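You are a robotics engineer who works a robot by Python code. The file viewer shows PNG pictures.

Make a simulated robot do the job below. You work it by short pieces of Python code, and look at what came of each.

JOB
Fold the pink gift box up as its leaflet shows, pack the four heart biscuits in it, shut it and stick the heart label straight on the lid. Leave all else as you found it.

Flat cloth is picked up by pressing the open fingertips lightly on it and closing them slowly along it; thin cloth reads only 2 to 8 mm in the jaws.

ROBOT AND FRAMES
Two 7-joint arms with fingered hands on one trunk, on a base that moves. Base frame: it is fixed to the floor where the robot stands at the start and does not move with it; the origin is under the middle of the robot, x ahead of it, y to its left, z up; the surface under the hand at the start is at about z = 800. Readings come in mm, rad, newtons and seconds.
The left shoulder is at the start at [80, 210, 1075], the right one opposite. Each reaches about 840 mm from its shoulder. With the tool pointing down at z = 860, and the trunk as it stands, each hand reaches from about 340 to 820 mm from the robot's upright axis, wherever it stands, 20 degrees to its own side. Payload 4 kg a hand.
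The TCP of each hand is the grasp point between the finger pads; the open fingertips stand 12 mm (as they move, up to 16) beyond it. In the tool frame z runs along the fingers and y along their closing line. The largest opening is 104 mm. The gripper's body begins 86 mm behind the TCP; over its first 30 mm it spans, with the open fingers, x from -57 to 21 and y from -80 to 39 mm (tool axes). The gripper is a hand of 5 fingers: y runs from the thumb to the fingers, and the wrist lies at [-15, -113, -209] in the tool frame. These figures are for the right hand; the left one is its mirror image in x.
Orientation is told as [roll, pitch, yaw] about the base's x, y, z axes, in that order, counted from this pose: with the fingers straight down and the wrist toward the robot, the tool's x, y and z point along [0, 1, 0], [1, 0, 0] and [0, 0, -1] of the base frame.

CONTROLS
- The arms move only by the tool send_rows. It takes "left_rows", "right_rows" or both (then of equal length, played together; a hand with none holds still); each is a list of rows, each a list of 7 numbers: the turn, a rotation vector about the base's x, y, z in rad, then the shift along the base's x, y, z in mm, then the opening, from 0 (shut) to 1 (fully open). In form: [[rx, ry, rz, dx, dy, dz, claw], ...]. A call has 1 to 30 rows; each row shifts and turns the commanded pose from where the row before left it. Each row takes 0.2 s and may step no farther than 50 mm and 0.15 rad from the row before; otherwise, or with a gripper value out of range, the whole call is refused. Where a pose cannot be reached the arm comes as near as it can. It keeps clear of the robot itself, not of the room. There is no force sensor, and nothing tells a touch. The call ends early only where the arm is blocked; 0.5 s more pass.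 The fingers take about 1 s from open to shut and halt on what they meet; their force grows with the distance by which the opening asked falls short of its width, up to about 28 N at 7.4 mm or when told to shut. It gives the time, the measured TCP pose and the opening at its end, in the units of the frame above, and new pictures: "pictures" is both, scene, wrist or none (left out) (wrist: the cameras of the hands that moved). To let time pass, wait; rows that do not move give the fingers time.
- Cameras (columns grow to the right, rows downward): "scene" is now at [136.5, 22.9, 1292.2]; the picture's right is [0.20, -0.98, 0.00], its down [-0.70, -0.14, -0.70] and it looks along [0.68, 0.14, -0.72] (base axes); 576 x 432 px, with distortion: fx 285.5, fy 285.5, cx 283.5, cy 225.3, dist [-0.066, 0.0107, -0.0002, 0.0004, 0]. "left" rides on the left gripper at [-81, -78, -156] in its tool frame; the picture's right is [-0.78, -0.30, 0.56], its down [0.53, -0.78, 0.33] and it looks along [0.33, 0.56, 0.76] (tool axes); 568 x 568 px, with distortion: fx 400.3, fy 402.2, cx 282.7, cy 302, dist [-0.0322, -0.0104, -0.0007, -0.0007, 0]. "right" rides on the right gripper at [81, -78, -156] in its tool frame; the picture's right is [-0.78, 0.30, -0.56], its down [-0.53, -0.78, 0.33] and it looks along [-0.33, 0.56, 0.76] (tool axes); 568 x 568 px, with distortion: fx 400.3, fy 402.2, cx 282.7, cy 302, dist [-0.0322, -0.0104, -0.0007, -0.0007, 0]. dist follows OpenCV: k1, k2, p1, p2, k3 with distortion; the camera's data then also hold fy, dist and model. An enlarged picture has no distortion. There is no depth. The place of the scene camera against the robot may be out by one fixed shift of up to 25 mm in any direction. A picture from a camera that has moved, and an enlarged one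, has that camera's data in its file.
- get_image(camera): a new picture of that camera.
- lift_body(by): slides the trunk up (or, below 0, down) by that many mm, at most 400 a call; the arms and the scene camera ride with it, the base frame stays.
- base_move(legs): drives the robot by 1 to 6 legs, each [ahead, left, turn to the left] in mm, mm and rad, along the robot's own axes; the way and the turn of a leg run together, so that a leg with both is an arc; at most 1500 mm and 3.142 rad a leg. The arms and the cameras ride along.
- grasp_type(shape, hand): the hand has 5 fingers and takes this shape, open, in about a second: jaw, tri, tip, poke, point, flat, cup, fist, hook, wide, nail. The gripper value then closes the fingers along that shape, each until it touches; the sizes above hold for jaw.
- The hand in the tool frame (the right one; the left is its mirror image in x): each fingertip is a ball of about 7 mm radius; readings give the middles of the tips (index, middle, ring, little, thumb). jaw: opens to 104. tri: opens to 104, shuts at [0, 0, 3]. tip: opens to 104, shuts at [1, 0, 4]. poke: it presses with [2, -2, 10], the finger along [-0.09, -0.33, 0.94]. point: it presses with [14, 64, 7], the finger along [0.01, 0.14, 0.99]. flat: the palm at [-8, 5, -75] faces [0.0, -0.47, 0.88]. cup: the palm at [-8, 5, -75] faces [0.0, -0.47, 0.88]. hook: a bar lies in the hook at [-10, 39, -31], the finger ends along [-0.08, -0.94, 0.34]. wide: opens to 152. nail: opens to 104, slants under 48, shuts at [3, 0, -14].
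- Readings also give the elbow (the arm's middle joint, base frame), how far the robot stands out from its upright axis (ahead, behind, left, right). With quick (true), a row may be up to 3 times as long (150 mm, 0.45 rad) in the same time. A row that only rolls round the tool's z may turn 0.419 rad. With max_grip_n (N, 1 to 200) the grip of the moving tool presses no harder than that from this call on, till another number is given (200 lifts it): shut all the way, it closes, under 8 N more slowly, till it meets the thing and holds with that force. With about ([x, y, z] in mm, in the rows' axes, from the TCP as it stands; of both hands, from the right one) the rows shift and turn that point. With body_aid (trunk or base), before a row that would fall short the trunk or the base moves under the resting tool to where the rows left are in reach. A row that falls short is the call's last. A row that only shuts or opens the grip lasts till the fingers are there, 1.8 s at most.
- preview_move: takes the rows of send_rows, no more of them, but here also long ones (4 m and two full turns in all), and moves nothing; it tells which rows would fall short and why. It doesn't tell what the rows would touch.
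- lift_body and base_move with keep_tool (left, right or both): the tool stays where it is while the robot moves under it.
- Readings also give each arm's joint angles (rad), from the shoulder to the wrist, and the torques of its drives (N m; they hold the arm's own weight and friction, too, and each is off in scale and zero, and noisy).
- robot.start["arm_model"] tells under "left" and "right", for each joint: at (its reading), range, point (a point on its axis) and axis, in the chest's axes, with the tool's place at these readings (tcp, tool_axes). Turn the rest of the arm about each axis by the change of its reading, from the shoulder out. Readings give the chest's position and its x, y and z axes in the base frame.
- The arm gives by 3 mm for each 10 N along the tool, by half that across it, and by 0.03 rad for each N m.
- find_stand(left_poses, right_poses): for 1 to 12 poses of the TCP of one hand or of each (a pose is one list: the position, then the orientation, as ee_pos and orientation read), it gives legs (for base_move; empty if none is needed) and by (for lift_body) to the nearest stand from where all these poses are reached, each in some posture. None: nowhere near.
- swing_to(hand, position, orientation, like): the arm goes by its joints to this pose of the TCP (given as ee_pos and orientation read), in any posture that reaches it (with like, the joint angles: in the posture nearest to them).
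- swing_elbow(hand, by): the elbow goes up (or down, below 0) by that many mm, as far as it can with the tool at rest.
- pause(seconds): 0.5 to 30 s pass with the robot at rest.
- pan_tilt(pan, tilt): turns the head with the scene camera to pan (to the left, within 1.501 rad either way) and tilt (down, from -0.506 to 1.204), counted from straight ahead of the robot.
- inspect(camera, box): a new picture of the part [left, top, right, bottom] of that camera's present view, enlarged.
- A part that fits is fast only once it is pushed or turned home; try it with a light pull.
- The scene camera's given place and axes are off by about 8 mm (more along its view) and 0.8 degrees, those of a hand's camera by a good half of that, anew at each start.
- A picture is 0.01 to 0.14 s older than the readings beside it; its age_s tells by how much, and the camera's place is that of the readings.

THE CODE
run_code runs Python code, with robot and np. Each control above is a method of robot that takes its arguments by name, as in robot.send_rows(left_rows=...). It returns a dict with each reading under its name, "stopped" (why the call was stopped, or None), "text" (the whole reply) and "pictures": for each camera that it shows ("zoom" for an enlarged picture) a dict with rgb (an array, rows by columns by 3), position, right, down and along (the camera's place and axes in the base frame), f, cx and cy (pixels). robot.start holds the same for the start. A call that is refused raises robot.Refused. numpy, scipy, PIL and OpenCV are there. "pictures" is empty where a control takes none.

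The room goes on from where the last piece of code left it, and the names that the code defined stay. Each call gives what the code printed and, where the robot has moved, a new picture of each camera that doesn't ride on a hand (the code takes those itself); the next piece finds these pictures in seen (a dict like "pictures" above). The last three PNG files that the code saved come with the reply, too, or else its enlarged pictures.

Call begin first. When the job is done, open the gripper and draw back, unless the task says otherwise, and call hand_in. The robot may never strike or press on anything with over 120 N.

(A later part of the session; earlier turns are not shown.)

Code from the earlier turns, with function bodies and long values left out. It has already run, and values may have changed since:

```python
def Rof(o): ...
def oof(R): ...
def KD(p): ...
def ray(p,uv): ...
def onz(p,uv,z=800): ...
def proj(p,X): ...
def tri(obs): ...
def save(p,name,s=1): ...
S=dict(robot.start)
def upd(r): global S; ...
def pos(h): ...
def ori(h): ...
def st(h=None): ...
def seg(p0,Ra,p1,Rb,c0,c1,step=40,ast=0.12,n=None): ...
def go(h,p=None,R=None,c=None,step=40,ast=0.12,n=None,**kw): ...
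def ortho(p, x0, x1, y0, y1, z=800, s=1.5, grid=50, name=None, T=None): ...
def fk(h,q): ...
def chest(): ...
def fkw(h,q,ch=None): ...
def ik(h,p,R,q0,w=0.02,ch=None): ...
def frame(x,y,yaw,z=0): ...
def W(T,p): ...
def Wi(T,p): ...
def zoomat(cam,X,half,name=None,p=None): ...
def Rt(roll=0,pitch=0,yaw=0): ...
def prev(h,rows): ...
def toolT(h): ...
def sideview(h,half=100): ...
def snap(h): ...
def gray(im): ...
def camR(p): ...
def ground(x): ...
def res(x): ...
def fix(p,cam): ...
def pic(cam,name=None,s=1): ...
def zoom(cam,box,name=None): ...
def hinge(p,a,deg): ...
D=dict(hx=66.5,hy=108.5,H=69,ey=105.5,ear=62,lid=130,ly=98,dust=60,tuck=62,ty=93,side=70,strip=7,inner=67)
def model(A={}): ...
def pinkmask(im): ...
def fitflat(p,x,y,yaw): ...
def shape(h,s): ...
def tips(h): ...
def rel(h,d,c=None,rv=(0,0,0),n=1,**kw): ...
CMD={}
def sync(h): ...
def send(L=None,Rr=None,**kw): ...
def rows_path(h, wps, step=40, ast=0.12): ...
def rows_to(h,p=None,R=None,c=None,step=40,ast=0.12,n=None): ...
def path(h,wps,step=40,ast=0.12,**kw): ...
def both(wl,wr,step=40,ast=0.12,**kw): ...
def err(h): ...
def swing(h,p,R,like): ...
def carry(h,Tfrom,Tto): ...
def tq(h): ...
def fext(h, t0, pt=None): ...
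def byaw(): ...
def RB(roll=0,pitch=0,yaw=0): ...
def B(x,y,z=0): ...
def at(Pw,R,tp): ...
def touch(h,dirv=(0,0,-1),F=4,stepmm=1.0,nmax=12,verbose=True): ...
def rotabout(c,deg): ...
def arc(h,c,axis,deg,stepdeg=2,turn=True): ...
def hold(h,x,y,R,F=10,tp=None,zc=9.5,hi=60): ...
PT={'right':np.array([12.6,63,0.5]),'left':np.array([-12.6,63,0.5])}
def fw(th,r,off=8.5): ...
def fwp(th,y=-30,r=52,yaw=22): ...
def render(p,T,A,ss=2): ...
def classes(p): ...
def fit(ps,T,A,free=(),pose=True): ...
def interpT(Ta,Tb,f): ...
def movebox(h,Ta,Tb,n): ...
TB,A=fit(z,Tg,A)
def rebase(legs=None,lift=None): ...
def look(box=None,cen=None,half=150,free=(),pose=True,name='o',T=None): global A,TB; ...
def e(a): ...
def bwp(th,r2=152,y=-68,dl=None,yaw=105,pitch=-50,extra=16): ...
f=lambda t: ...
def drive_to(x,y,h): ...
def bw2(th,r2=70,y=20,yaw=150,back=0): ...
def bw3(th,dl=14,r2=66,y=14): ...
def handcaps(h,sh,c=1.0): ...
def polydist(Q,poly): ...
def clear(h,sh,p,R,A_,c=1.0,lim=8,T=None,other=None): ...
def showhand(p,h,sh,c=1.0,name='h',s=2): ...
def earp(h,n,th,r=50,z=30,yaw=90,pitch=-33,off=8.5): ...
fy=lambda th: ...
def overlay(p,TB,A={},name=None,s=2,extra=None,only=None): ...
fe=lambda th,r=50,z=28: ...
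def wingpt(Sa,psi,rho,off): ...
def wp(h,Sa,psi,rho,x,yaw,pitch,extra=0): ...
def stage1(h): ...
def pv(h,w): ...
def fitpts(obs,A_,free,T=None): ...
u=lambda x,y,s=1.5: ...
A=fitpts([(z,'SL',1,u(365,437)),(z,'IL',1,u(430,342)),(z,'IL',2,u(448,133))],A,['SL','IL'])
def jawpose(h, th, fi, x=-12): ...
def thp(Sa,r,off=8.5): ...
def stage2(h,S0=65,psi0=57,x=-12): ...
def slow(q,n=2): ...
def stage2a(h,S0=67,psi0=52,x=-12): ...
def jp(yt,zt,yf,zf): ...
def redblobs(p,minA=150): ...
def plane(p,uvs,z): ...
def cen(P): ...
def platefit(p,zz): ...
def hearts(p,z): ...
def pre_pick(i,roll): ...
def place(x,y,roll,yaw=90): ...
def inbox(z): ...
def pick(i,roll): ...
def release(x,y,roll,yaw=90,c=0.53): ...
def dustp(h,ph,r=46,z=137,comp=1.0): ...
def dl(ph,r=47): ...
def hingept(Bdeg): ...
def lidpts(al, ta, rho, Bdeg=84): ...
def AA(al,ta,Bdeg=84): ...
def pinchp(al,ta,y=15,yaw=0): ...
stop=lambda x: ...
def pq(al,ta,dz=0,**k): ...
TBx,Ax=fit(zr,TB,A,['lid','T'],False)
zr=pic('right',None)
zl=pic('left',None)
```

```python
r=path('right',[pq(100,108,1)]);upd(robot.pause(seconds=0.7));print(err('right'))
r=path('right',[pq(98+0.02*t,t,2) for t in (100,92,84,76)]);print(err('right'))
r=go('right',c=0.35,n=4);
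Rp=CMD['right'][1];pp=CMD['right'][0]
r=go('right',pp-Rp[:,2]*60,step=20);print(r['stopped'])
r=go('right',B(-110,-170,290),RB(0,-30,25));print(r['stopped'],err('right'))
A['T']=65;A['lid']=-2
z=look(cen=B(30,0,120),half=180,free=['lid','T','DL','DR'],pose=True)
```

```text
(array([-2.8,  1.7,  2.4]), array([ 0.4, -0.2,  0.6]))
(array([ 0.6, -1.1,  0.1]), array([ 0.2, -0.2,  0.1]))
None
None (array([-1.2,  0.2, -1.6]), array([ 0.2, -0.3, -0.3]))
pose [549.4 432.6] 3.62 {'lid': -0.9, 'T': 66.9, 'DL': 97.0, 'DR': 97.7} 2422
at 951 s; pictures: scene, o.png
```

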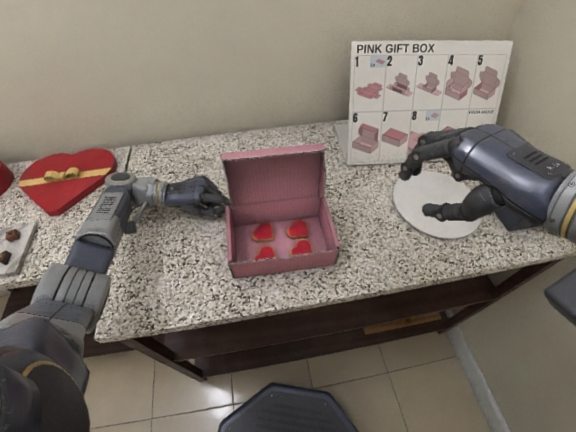

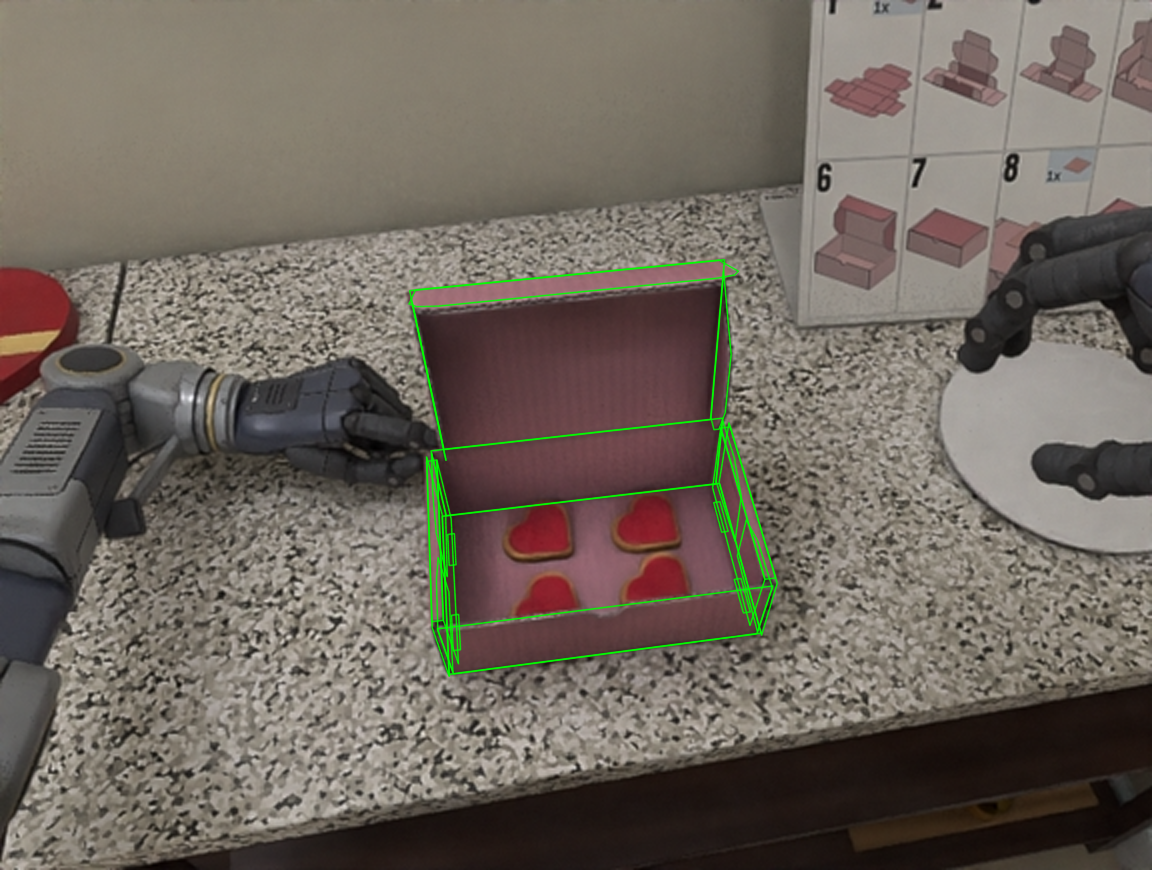

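```python
print(Wi(TB,pos('left')+ori('left')@PT['left']))
BD=83.5
def thumbpt(al,ta,b):
    h_,c_,q_=lidpts(al,ta,b,BD);return q_+8.6*e(180-al+ta-90)
def fingpt(al,a):
    h_,c_,_q=lidpts(al,0,0,BD);return c_-a*e(180-al)+8.6*e(90-al)
CC=0.5;dd=7.2+52*CC
def closep(al,ta,b,pitch,y=58):
    q_=thumbpt(al,ta,b);R_=RB(0,pitch,0);return (at(B(q_[0],y,q_[1]),R_,[0,-dd,3.3]),R_,CC)
def lidgap(al,ta,b,pitch):
    q_=thumbpt(al,ta,b)+2*dd*e(-pitch);h_,c_,_q=lidpts(al,0,0,BD)
    return (q_-c_)@e(90-al)-8.6,-(q_-c_)@e(180-al)
from scipy.optimize import brentq
for al,ta in ((60,102),(26,102)):
    pt_=brentq(lambda x:lidgap(al,ta,37,x)[0],al-80,al-20);print(al,ta,pt_,lidgap(al,ta,37,pt_))
```

```text
[78.3 83.2 50.5]
60 102 15.452645498695942 (np.float64(7.105427357601002e-15), np.float64(46.60201160064106))
26 102 -18.547354501304042 (np.float64(-7.105427357601002e-15), np.float64(46.60201160064108))
at 951 s; pictures: none, as the robot has not moved
```

```python
PL=[(97,67,44,20),(88,71,44,20),(80,77,43,20),(74,86,41,20),(70,96,39,20),(64.5,102,37,20)]+[(al,102,37,al-44.5) for al in (58,52,46,40,34,29,25,22)]
wc=[closep(*q) for q in PL]
app=[(B(-20,-30,330),RB(0,0,10),CC),(wc[0][0]+[0,0,35],wc[0][1],CC)]
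print(pv('right',app+wc))
oth=('left','point',pos('left'),ori('left'))
for q,w_ in zip(PL,wc):
    print(q,np.round(lidgap(*q),0),Wi(TB,w_[0]),clear('right','tri',w_[0],w_[1],AA(q[0],q[1],BD),CC,8,other=oth))
```

```text
every row is in reach
True
(97, 67, 44, 20) [ 19. -10.] [ 88.7  58.  218.8] T/thumb:1
(88, 71, 44, 20) [14.  2.] [ 62.5  58.  211.3] T/thumb:1
(80, 77, 43, 20) [ 9. 15.] [ 41.6  58.  199.2] T/thumb:1
(74, 86, 41, 20) [ 5. 28.] [ 28.9  58.  185.2] lid/idx:5 lid/mid:5 T/thumb:0
(70, 96, 39, 20) [ 3. 38.] [ 23.4  58.  173.1] lid/idx:2 lid/mid:2 T/thumb:0
(64.5, 102, 37, 20) [-0. 47.] [ 16.1  58.  161.9] lid/idx:-0 lid/mid:-0 T/thumb:0
(58, 102, 37, 13.5) [-0. 47.] [  5.9  58.  154.7] lid/idx:-0 lid/mid:-0 T/thumb:0
(52, 102, 37, 7.5) [-0. 47.] [ -2.7  58.  147.1] lid/idx:-0 lid/mid:-0 T/thumb:0
(46, 102, 37, 1.5) [-0. 47.] [-10.5  58.  138.6] lid/idx:-0 lid/mid:-0 T/thumb:0
(40, 102, 37, -4.5) [-0. 47.] [-17.4  58.  129.4] lid/idx:-0 lid/mid:-0 T/thumb:0
(34, 102, 37, -10.5) [-0. 47.] [-23.3  58.  119.5] lid/idx:-0 lid/mid:-0 T/thumb:0
(29, 102, 37, -15.5) [-0. 47.] [-27.3  58.  110.8] lid/idx:-0 lid/mid:-0 T/thumb:0
(25, 102, 37, -19.5) [-0. 47.] [-30.   58.  103.6] lid/idx:-0 lid/mid:-0 T/thumb:0
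(22, 102, 37, -22.5) [-0. 47.] [-31.7  58.   98.1] F/thumb:8 lid/idx:-0 lid/mid:-0 T/thumb:0
at 951 s; pictures: scene
```

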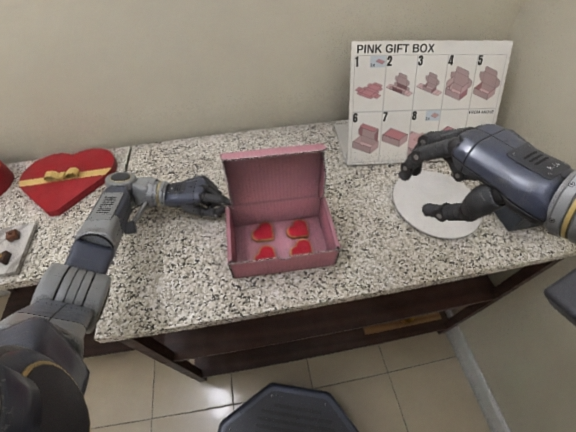

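```python
r=path('right',[(B(-20,-30,330),RB(0,0,10),CC),(B(30,20,300),RB(0,20,0),CC)]);print(r['stopped'],err('right'))
upd(robot.pause(seconds=0.5))
zr=pic('right',None);overlay(zr,TB,A,'r',1.6)
```

```text
None (array([-0.4,  1.6,  0.1]), array([-0.2, -0.2,  0.2]))
at 954 s; pictures: scene, r.png
```

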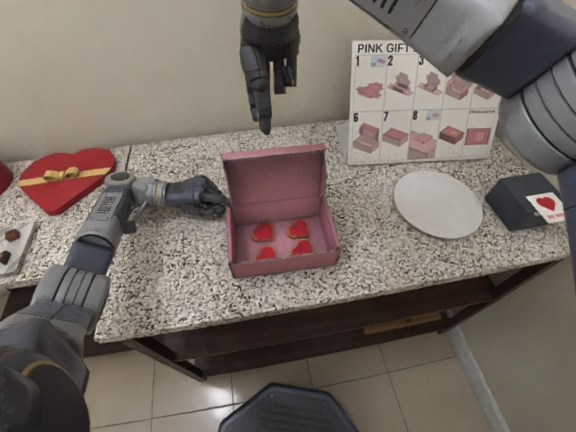

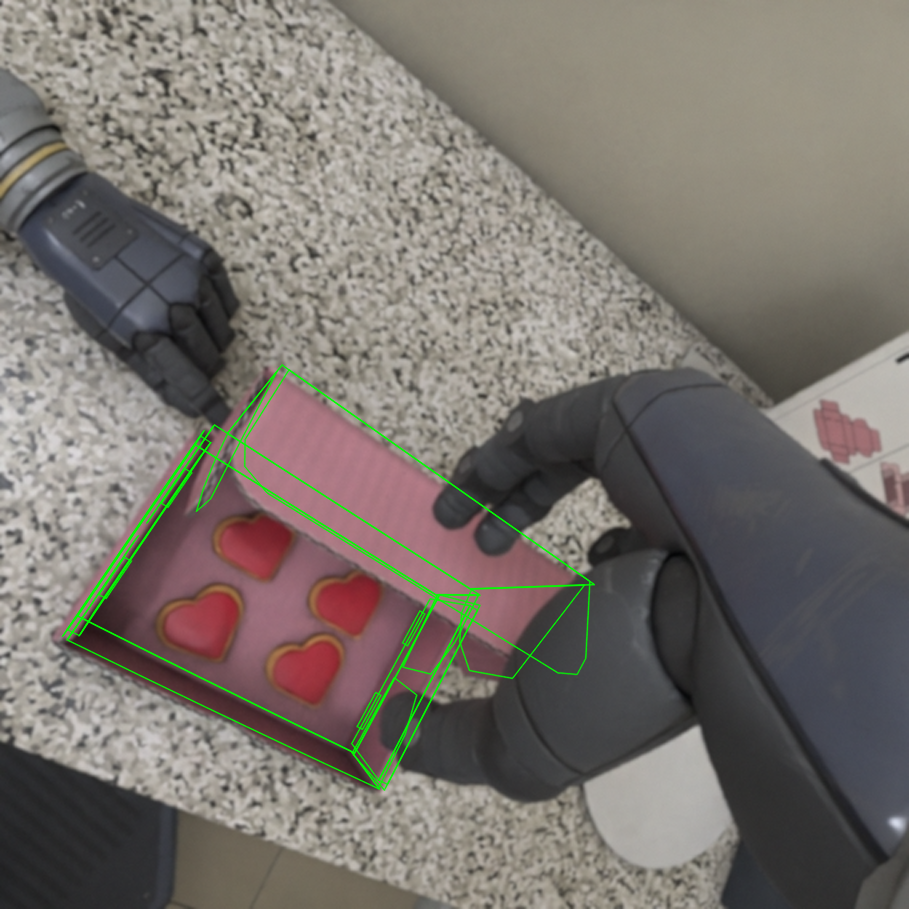

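```python
ortho(zr,-90,90,-130,130,z=5,s=3,grid=10,name='z1',T=TB)
r=path('right',[(wc[0][0]+[0,0,30],wc[0][1],CC)]);r=go('right',wc[0][0],wc[0][1],CC,step=10)
r=path('right',[(q[0],q[1],CC,3) for q in wc[1:7]]);upd(robot.pause(seconds=0.5));print(r['stopped'],err('right'),err('left'),S['right_fingertips'])
zl=pic('left',None);overlay(zl,TB,AA(58,102,BD),'l',1.5)
zr=pic('right',None);overlay(zr,TB,AA(58,102,BD),'r',1.5)
```

```text
None (array([-2.5,  1. ,  1.9]), array([0.3, 0.2, 0.2])) (array([-0.8,  2.1, -2.1]), array([-0. ,  0. , -0.1])) [[8.4, 32.5, 3.5], [-8.9, 32.8, 3.9], [-25.3, -6.9, -55.9], [-36.7, -7.3, -62.0], [-0.7, -33.9, 2.6]]
at 961 s; pictures: scene, z1.png, l.png, r.png
```

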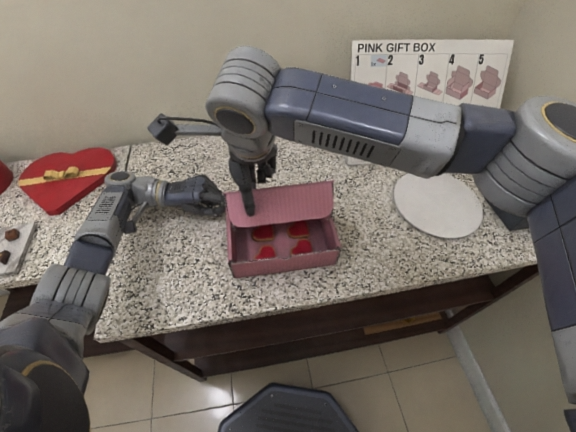

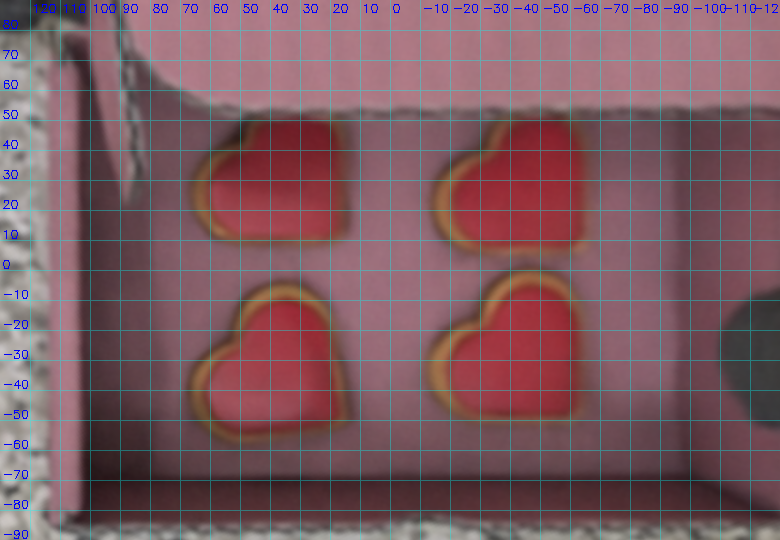

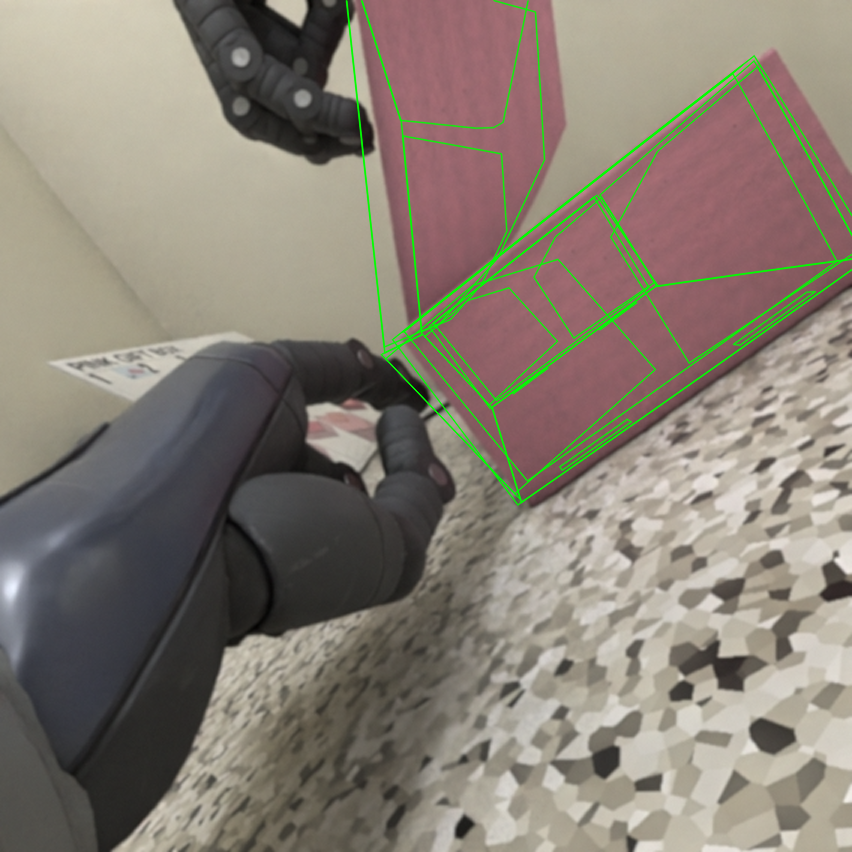

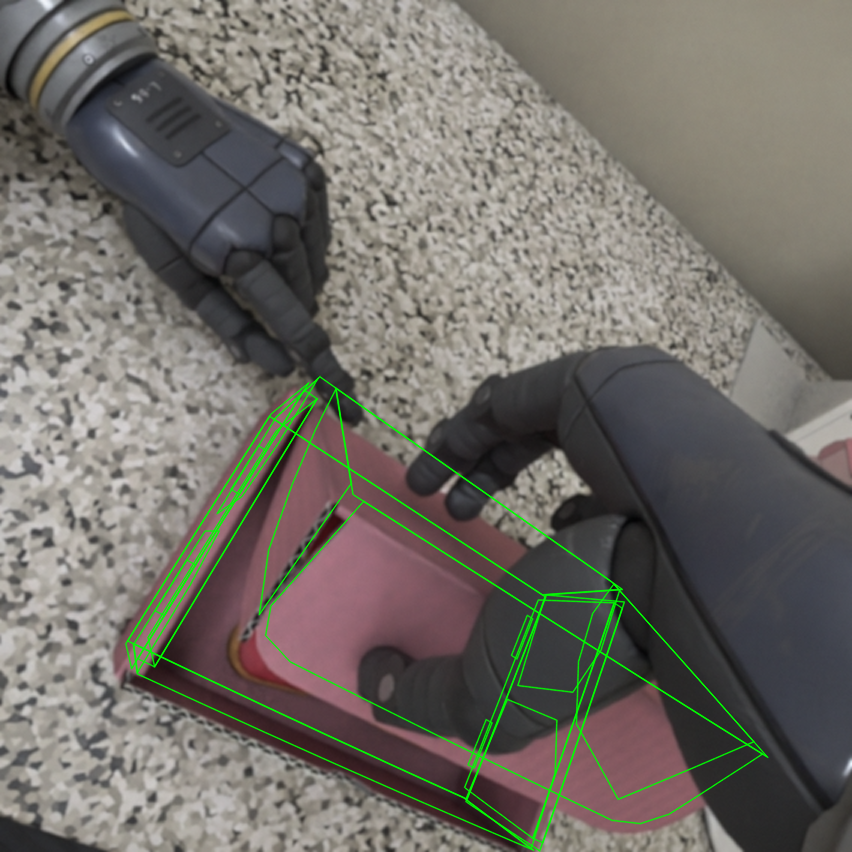

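```python
A=AA(60,100,90)
z=look(cen=B(0,0,80),half=140,free=['B','lid','T'],pose=True,name='o')
overlay(zl,TB,A,'l',1.5);overlay(zr,TB,A,'r',1.5)
```

```text
pose [548.3 433.1] 3.91 {'B': 89.1, 'lid': 29.7, 'T': 108.5} 308
at 961 s; pictures: o.png, l.png, r.png
```

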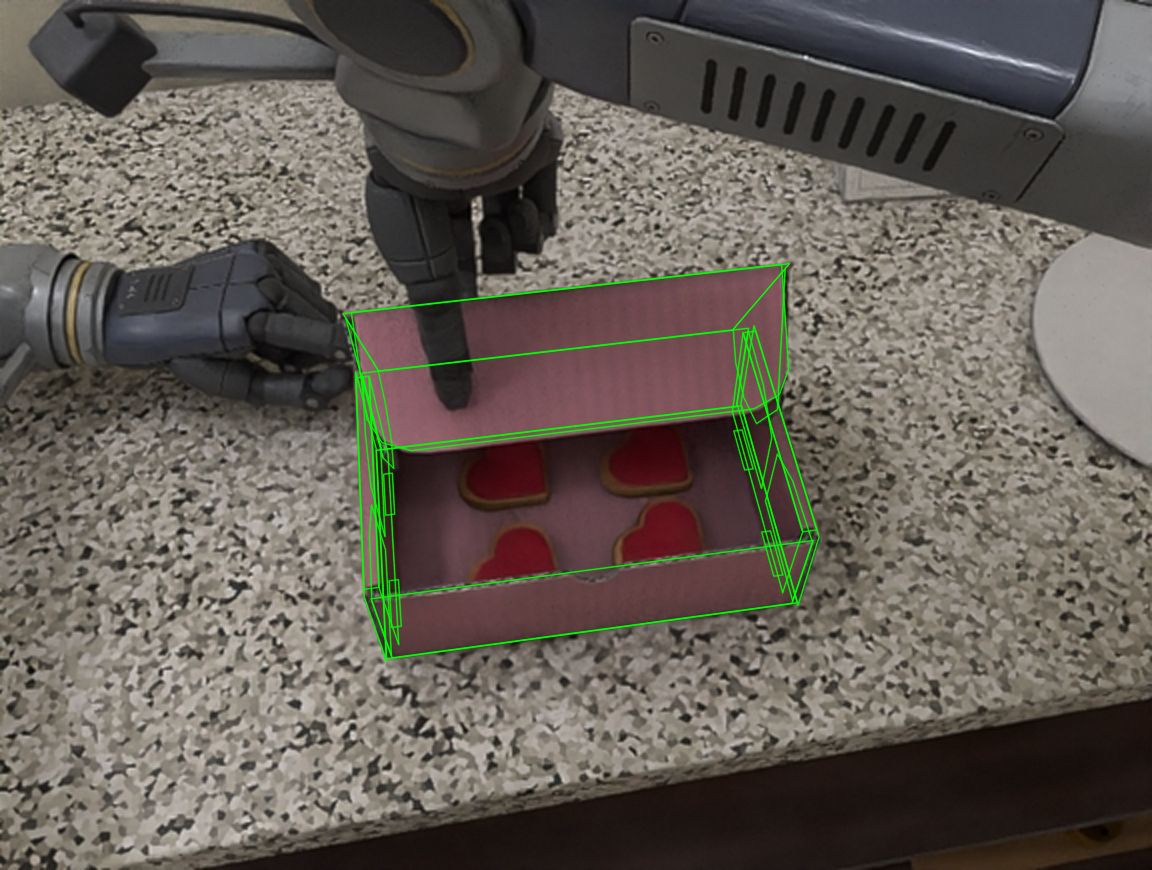

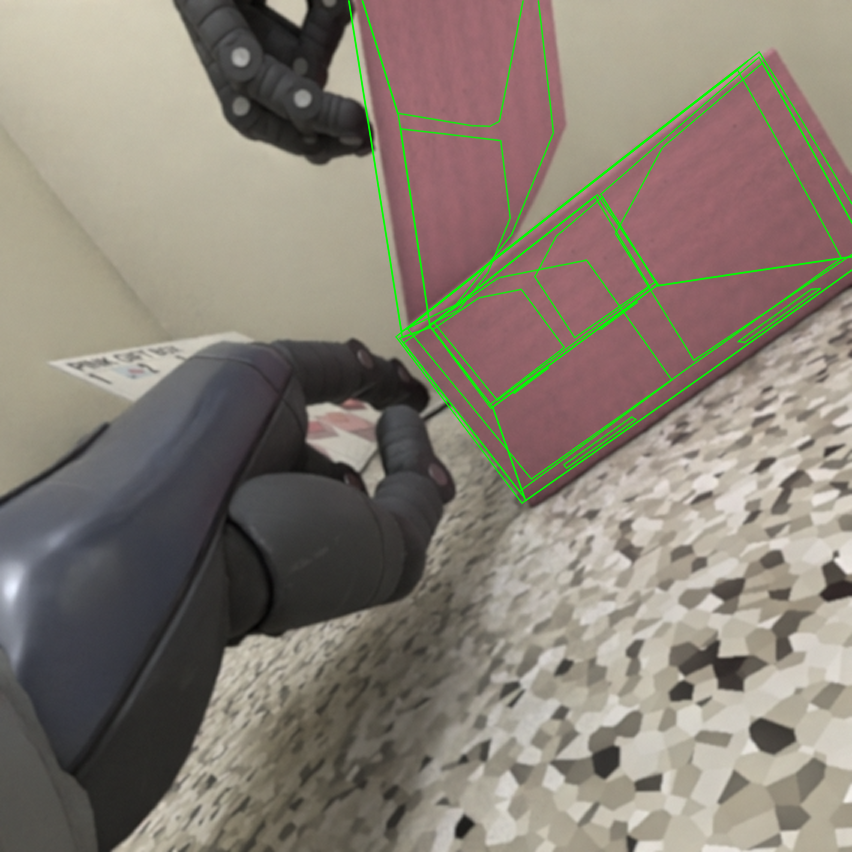

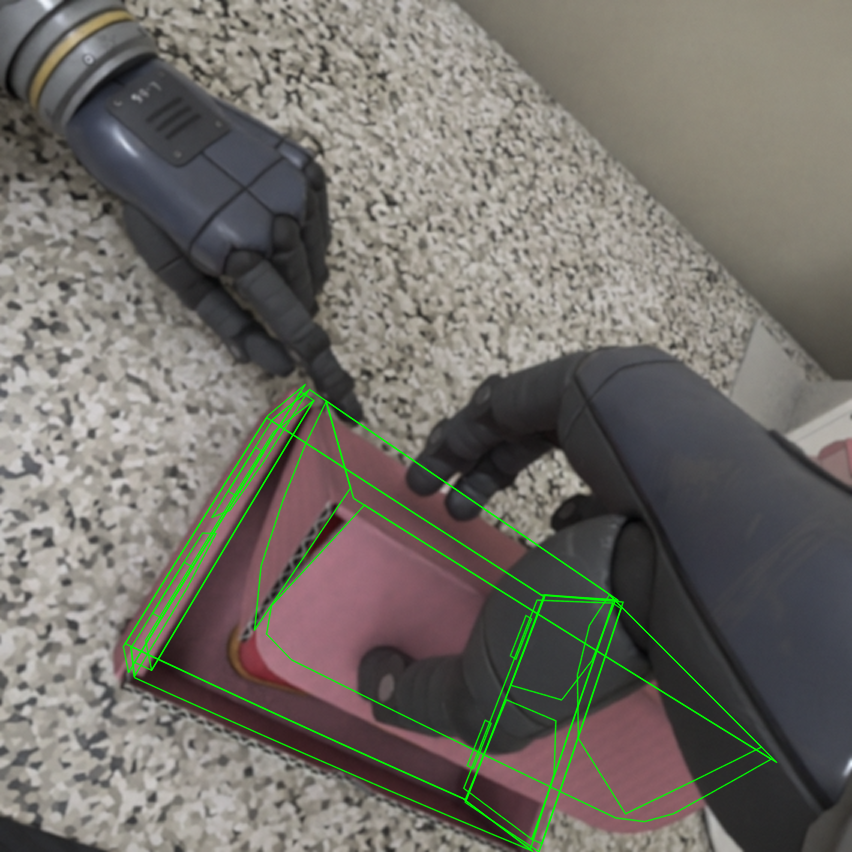

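```python
print(Wi(TB,pos('left')+ori('left')@PT['left']))
ex=TB[:3,0].copy();ey=TB[:3,1].copy()
r=go('left',CMD['left'][0]-ex*4,n=2)
BD=88
wc=[closep(al,102,37,al-44.5) for al in (53,47,41,35)]
r=path('right',[(q[0],q[1],CC,3) for q in wc]);upd(robot.pause(seconds=0.5));print(r['stopped'],err('right'),err('left'),S['right_fingertips'])
A=AA(35,104,89)
z=look(cen=B(0,0,80),half=140,free=['B','lid','T'],pose=True,name='o')
zl=pic('left',None);overlay(zl,TB,A,'l',1.5)
zr=pic('right',None);overlay(zr,TB,A,'r',1.5)
```

```text
[80.1 82.1 49.9]
None (array([-2.2, -0.8, -1. ]), array([ 0.4, -0.4,  0. ])) (array([ 0.1,  1.2, -1.7]), array([-0. ,  0. , -0.1])) [[9.2, 32.2, 3.3], [-8.9, 32.4, 4.2], [-25.5, -6.7, -56.7], [-36.1, -7.2, -62.7], [-0.2, -36.1, 3.1]]
pose [547.5 434. ] 5.14 {'B': 121.8, 'lid': 37.3, 'T': 116.8} 2035
at 966 s; pictures: scene, o.png, l.png, r.png
```

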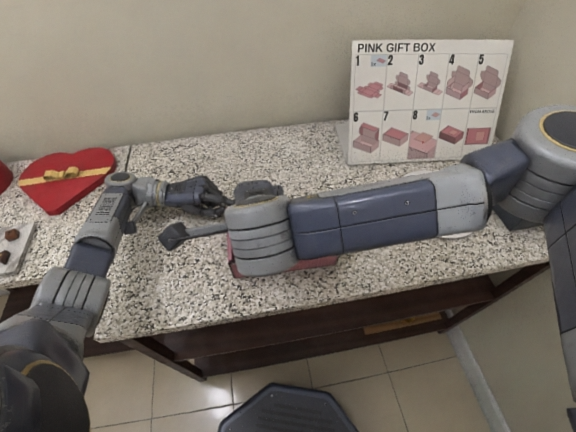

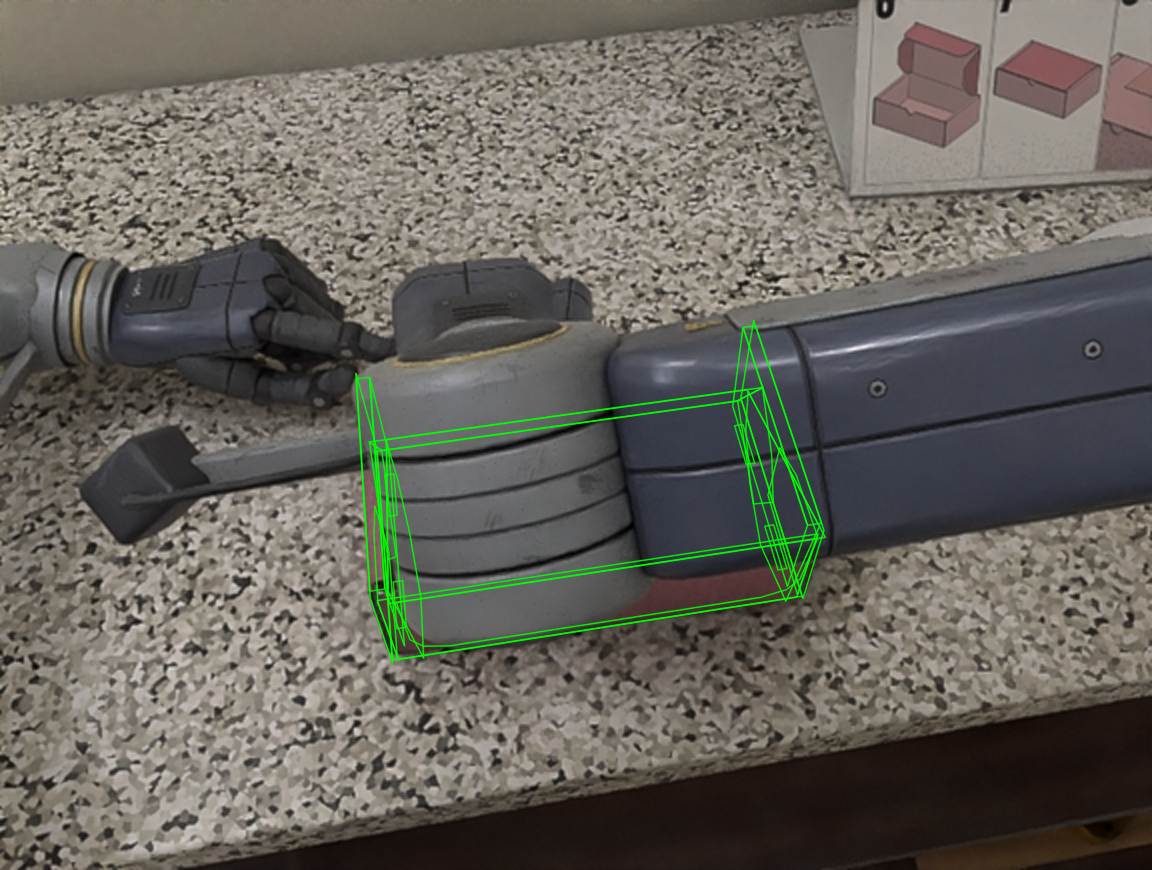

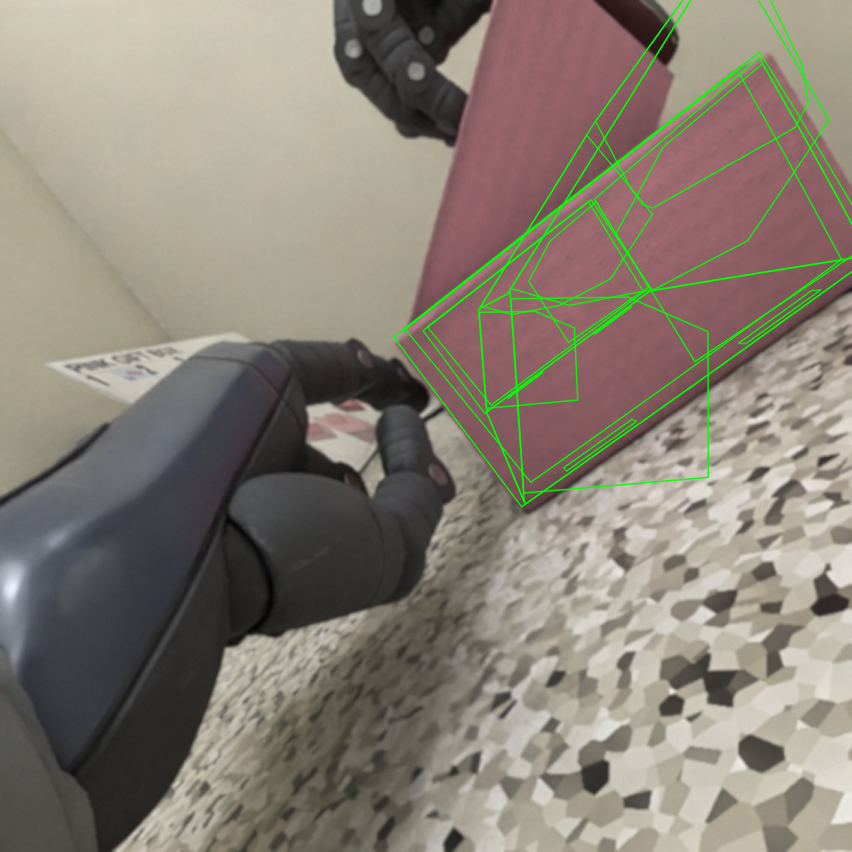

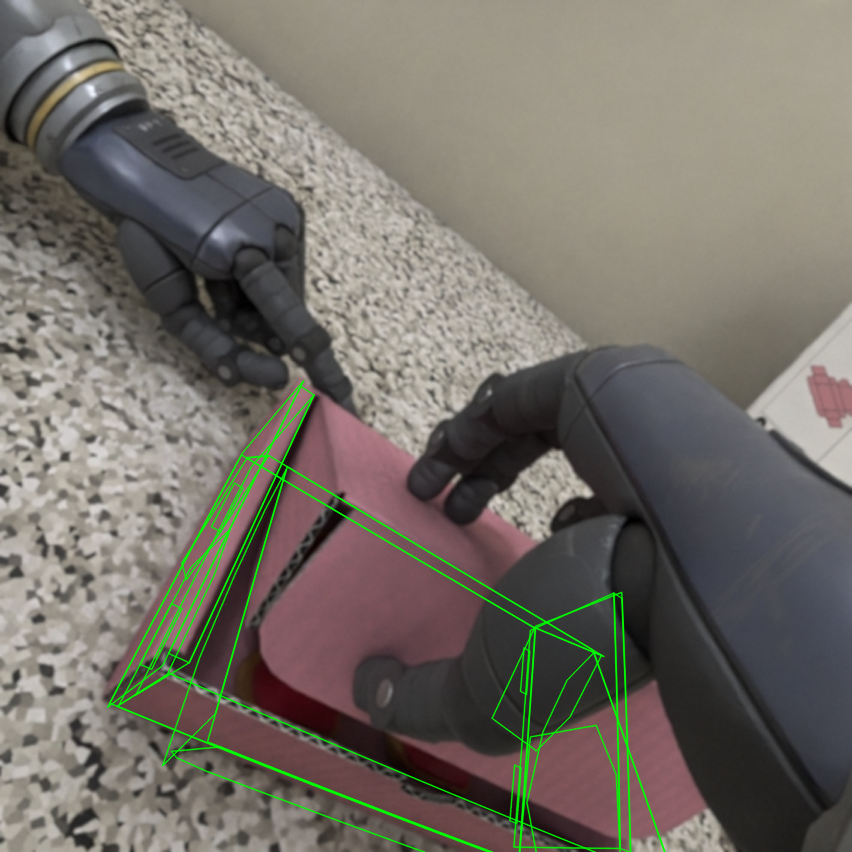

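```python
TB=frame(547.5,433.8,np.radians(4.6),802.5);A=AA(35,105,89)
overlay(zl,TB,A,'l',1.5);overlay(zr,TB,A,'r',1.5)
z=zoom('right',[80,330,300,550],'z1')
```

```text
at 966 s; pictures: l.png, r.png, z1.png
```

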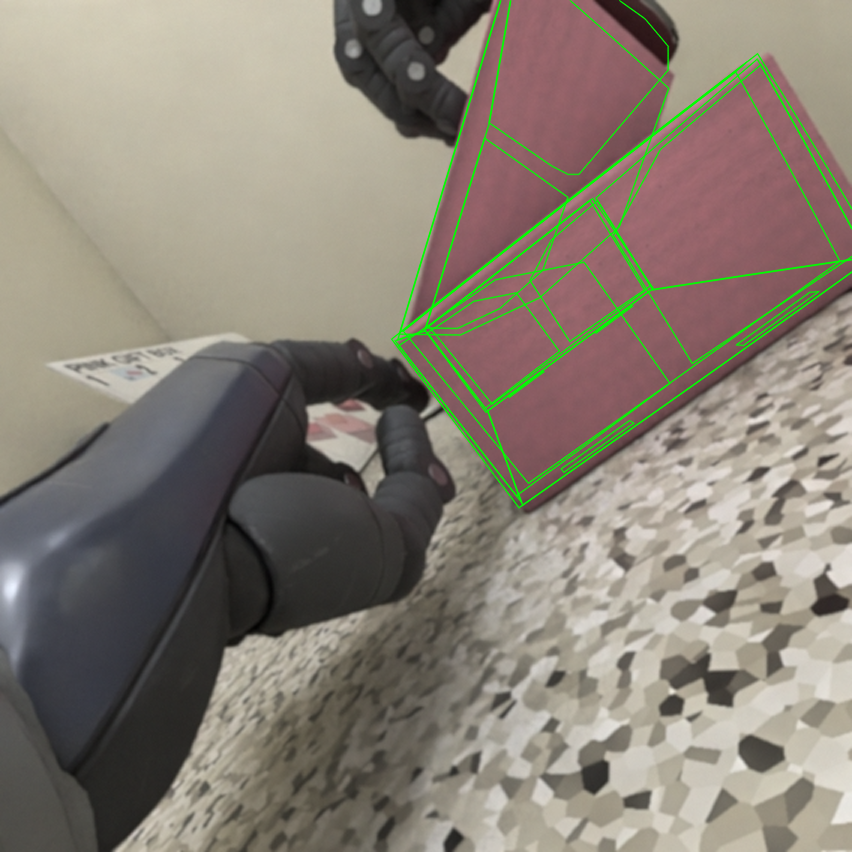

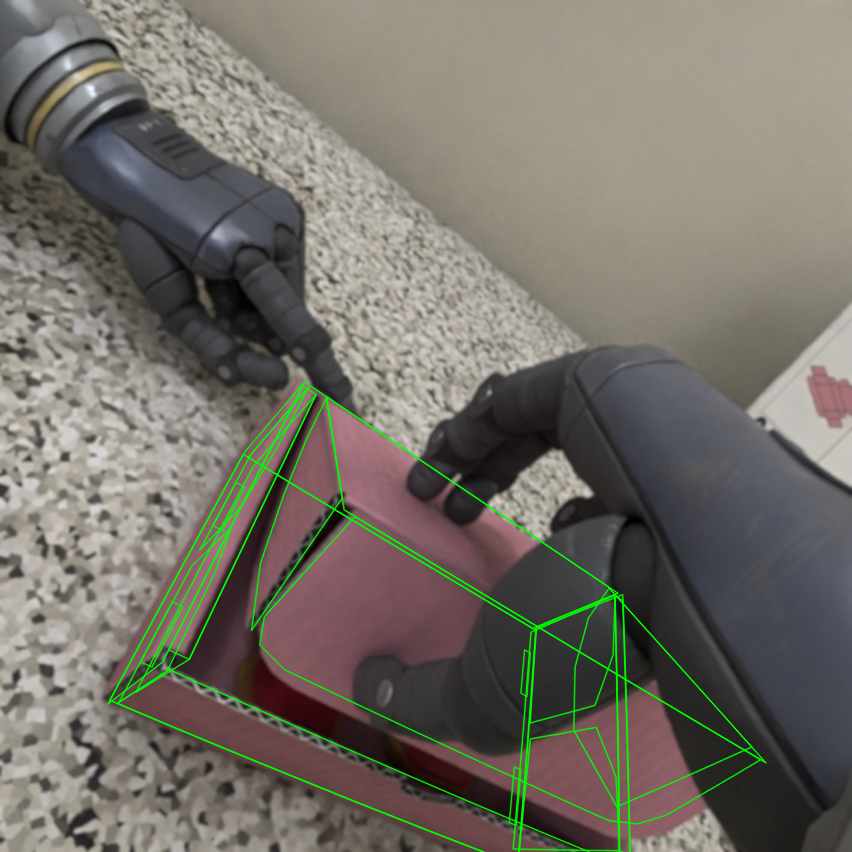

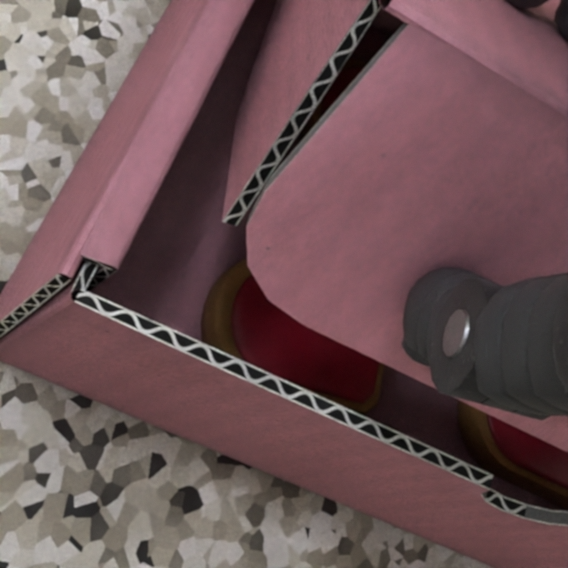

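```python
TB=frame(548.0,433.5,np.radians(4.2),802.5)
wc=[closep(al,105,37,al-45.5) for al in (32,28)]
r=path('right',[(q[0],q[1],CC,3) for q in wc]);upd(robot.pause(seconds=0.5));print(r['stopped'],err('right'),err('left'),S['right_fingertips'])
A=AA(28,105,89)
zl=pic('left',None);overlay(zl,TB,A,'l',1.5)
zr=pic('right','r',1.5)
z=zoom('right',[80,330,300,550],'z1')
```

```text
None (array([ 0.2,  1.5, -0.6]), array([ 0.2, -0.3, -0.1])) (array([-0. ,  1.1, -1.7]), array([0., 0., 0.])) [[9.3, 30.9, 3.9], [-9.2, 30.1, 3.7], [-24.3, -7.3, -56.4], [-36.1, -7.2, -62.7], [-0.2, -36.1, 3.1]]
at 968 s; pictures: scene, l.png, r.png, z1.png
```

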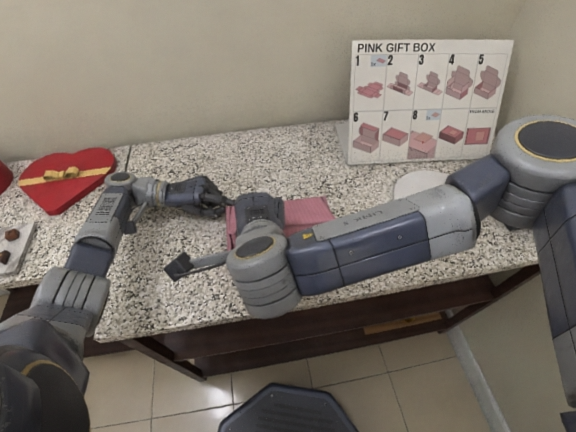

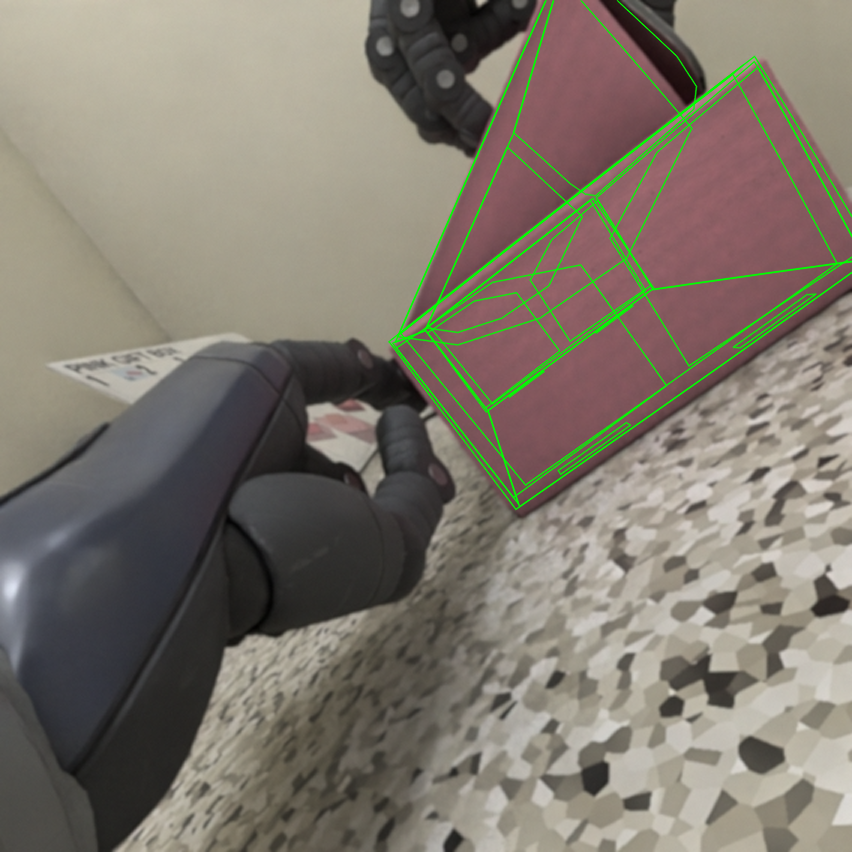

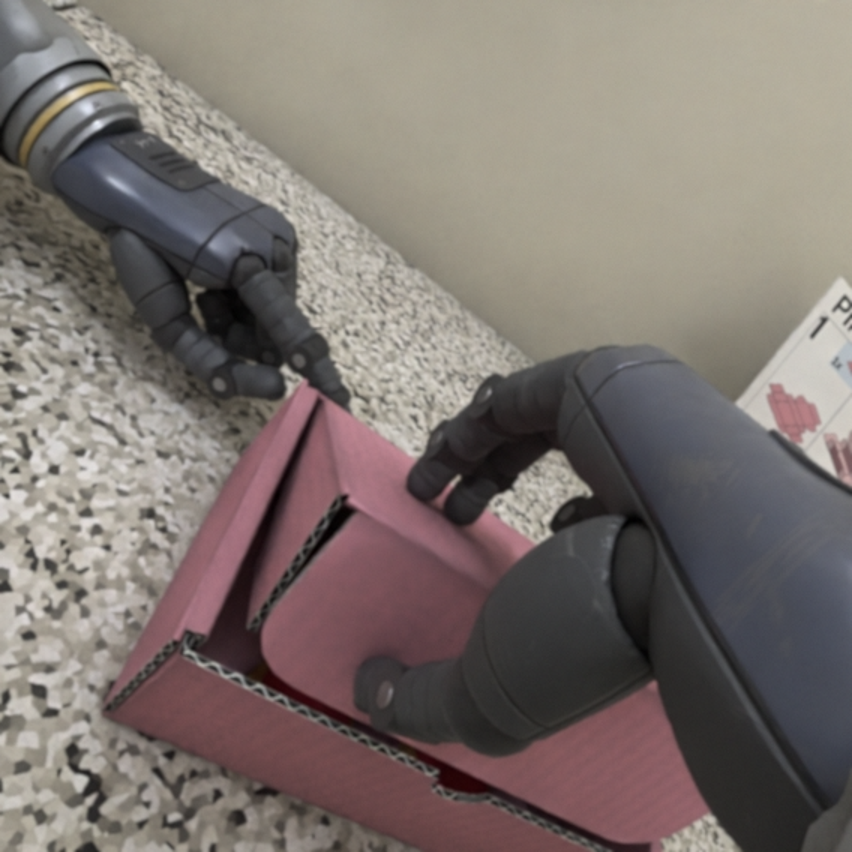

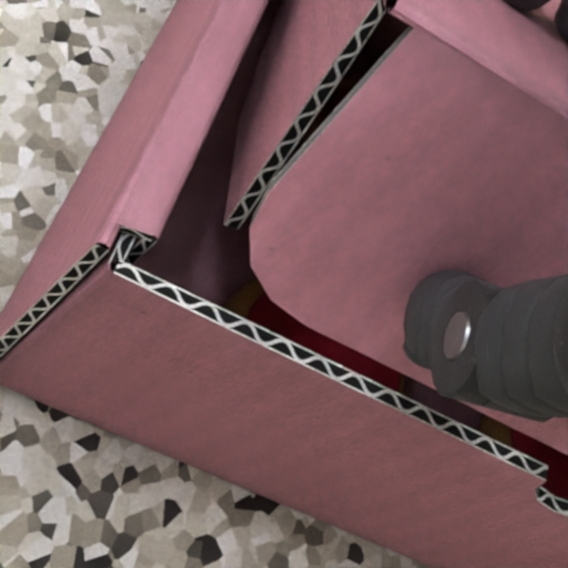

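```python
wc=[closep(al,105,37,al-45.5) for al in (26,24)]
r=path('right',[(q[0],q[1],CC,3) for q in wc]);upd(robot.pause(seconds=0.5));print(r['stopped'],err('right'),err('left'),S['right_fingertips'])
zr=pic('right','r',1.5)
z=zoom('right',[80,330,300,550],'z1')
```

```text
None (array([-0.8,  0.2,  1.1]), array([ 0.1,  0.1, -0.1])) (array([ 0.1,  1.3, -1.8]), array([0., 0., 0.])) [[9.3, 31.6, 4.0], [-8.0, 31.6, 3.1], [-25.5, -5.7, -57.5], [-36.1, -7.2, -62.7], [-0.2, -36.1, 3.1]]
at 970 s; pictures: scene, r.png, z1.png
```

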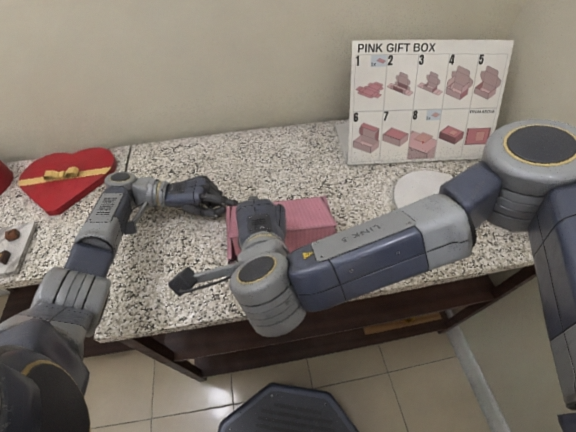

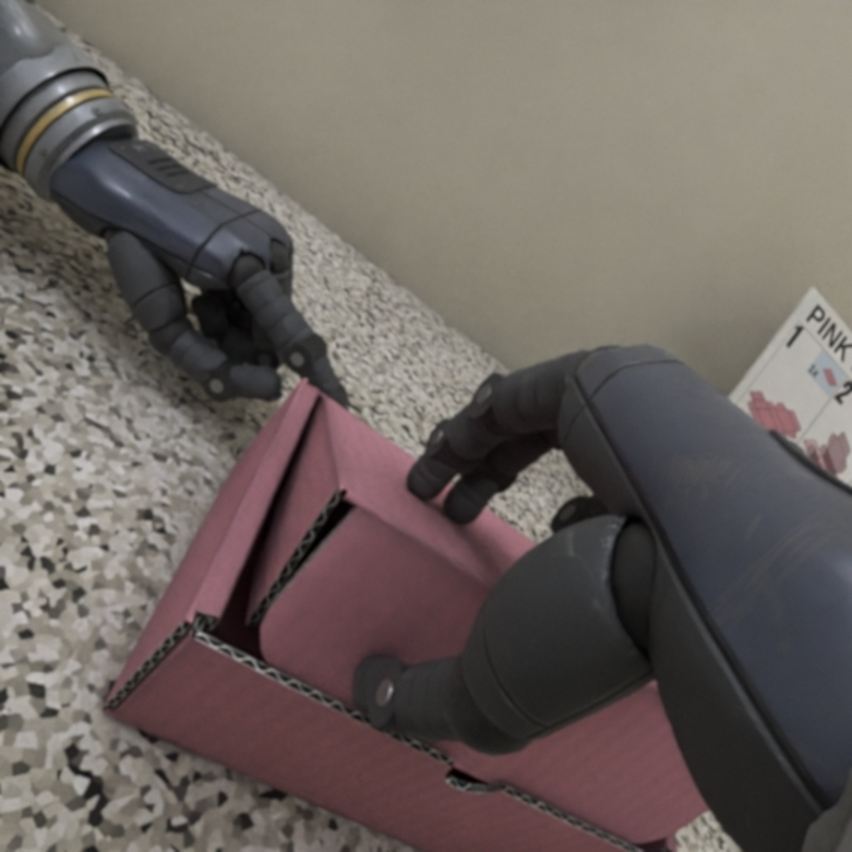

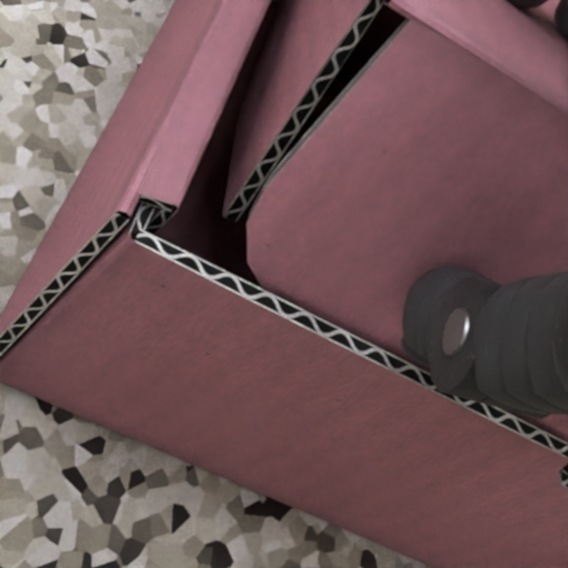

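```python
q=closep(21.5,104,37,21.5-45.5)
r=path('right',[(q[0],q[1],CC,3)]);print(err('right'))
fpt=np.array([0,dd,3.7])
F0=Wi(TB,CMD['right'][0]+CMD['right'][1]@fpt);print(F0)
h_=hingept(BD)
def fpos(al,s): return h_+s*e(180-al)+8.6*e(90-al)
s_=(F0[[0,2]]-h_)@e(180-21.5);print(s_,fpos(21.5,s_))
def pressp(al,pitch,s=None,y=58,dz=0,c=CC):
    q_=fpos(al,s_ if s is None else s);R_=RB(0,pitch,0);return (at(B(q_[0],y,q_[1]+dz),R_,[0,7.2+52*c,3.7]),R_,c)
wc=[pressp(20.5,-18),pressp(19,-10),pressp(17,-3),pressp(14,0)]
for q,al in zip(wc,(20.5,19,17,14)): print(clear('right','tri',q[0],q[1],AA(al,100,BD),CC,8))
r=path('right',[(q[0],q[1],CC,2) for q in wc]);upd(robot.pause(seconds=0.5));print(r['stopped'],err('right'),err('left'),S['right_fingertips'])
zr=pic('right','r',1.5);zl=pic('left','l',1.5)
```

```text
(array([-2. ,  0.4, -0.1]), array([ 0.1,  0. , -0.1]))
[ -4.6  58.  107.7]
82.56775777961394 [ -4.8 107.2]
lid/idx:-0 lid/mid:-0 T/thumb:2
lid/idx:-0 lid/mid:-0 T/thumb:6
lid/idx:-0 lid/mid:-0
lid/idx:-0 lid/mid:-0
None (array([-0.3,  1.9, -0.5]), array([-0. , -0.2, -0. ])) (array([ 0.3,  1.1, -1.9]), array([ 0. ,  0.1, -0.1])) [[8.8, 32.7, 3.9], [-8.9, 33.0, 4.2], [-23.8, -7.4, -56.2], [-36.3, -7.7, -61.7], [-0.8, -34.4, 2.8]]
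at 973 s; pictures: scene, r.png, l.png
```

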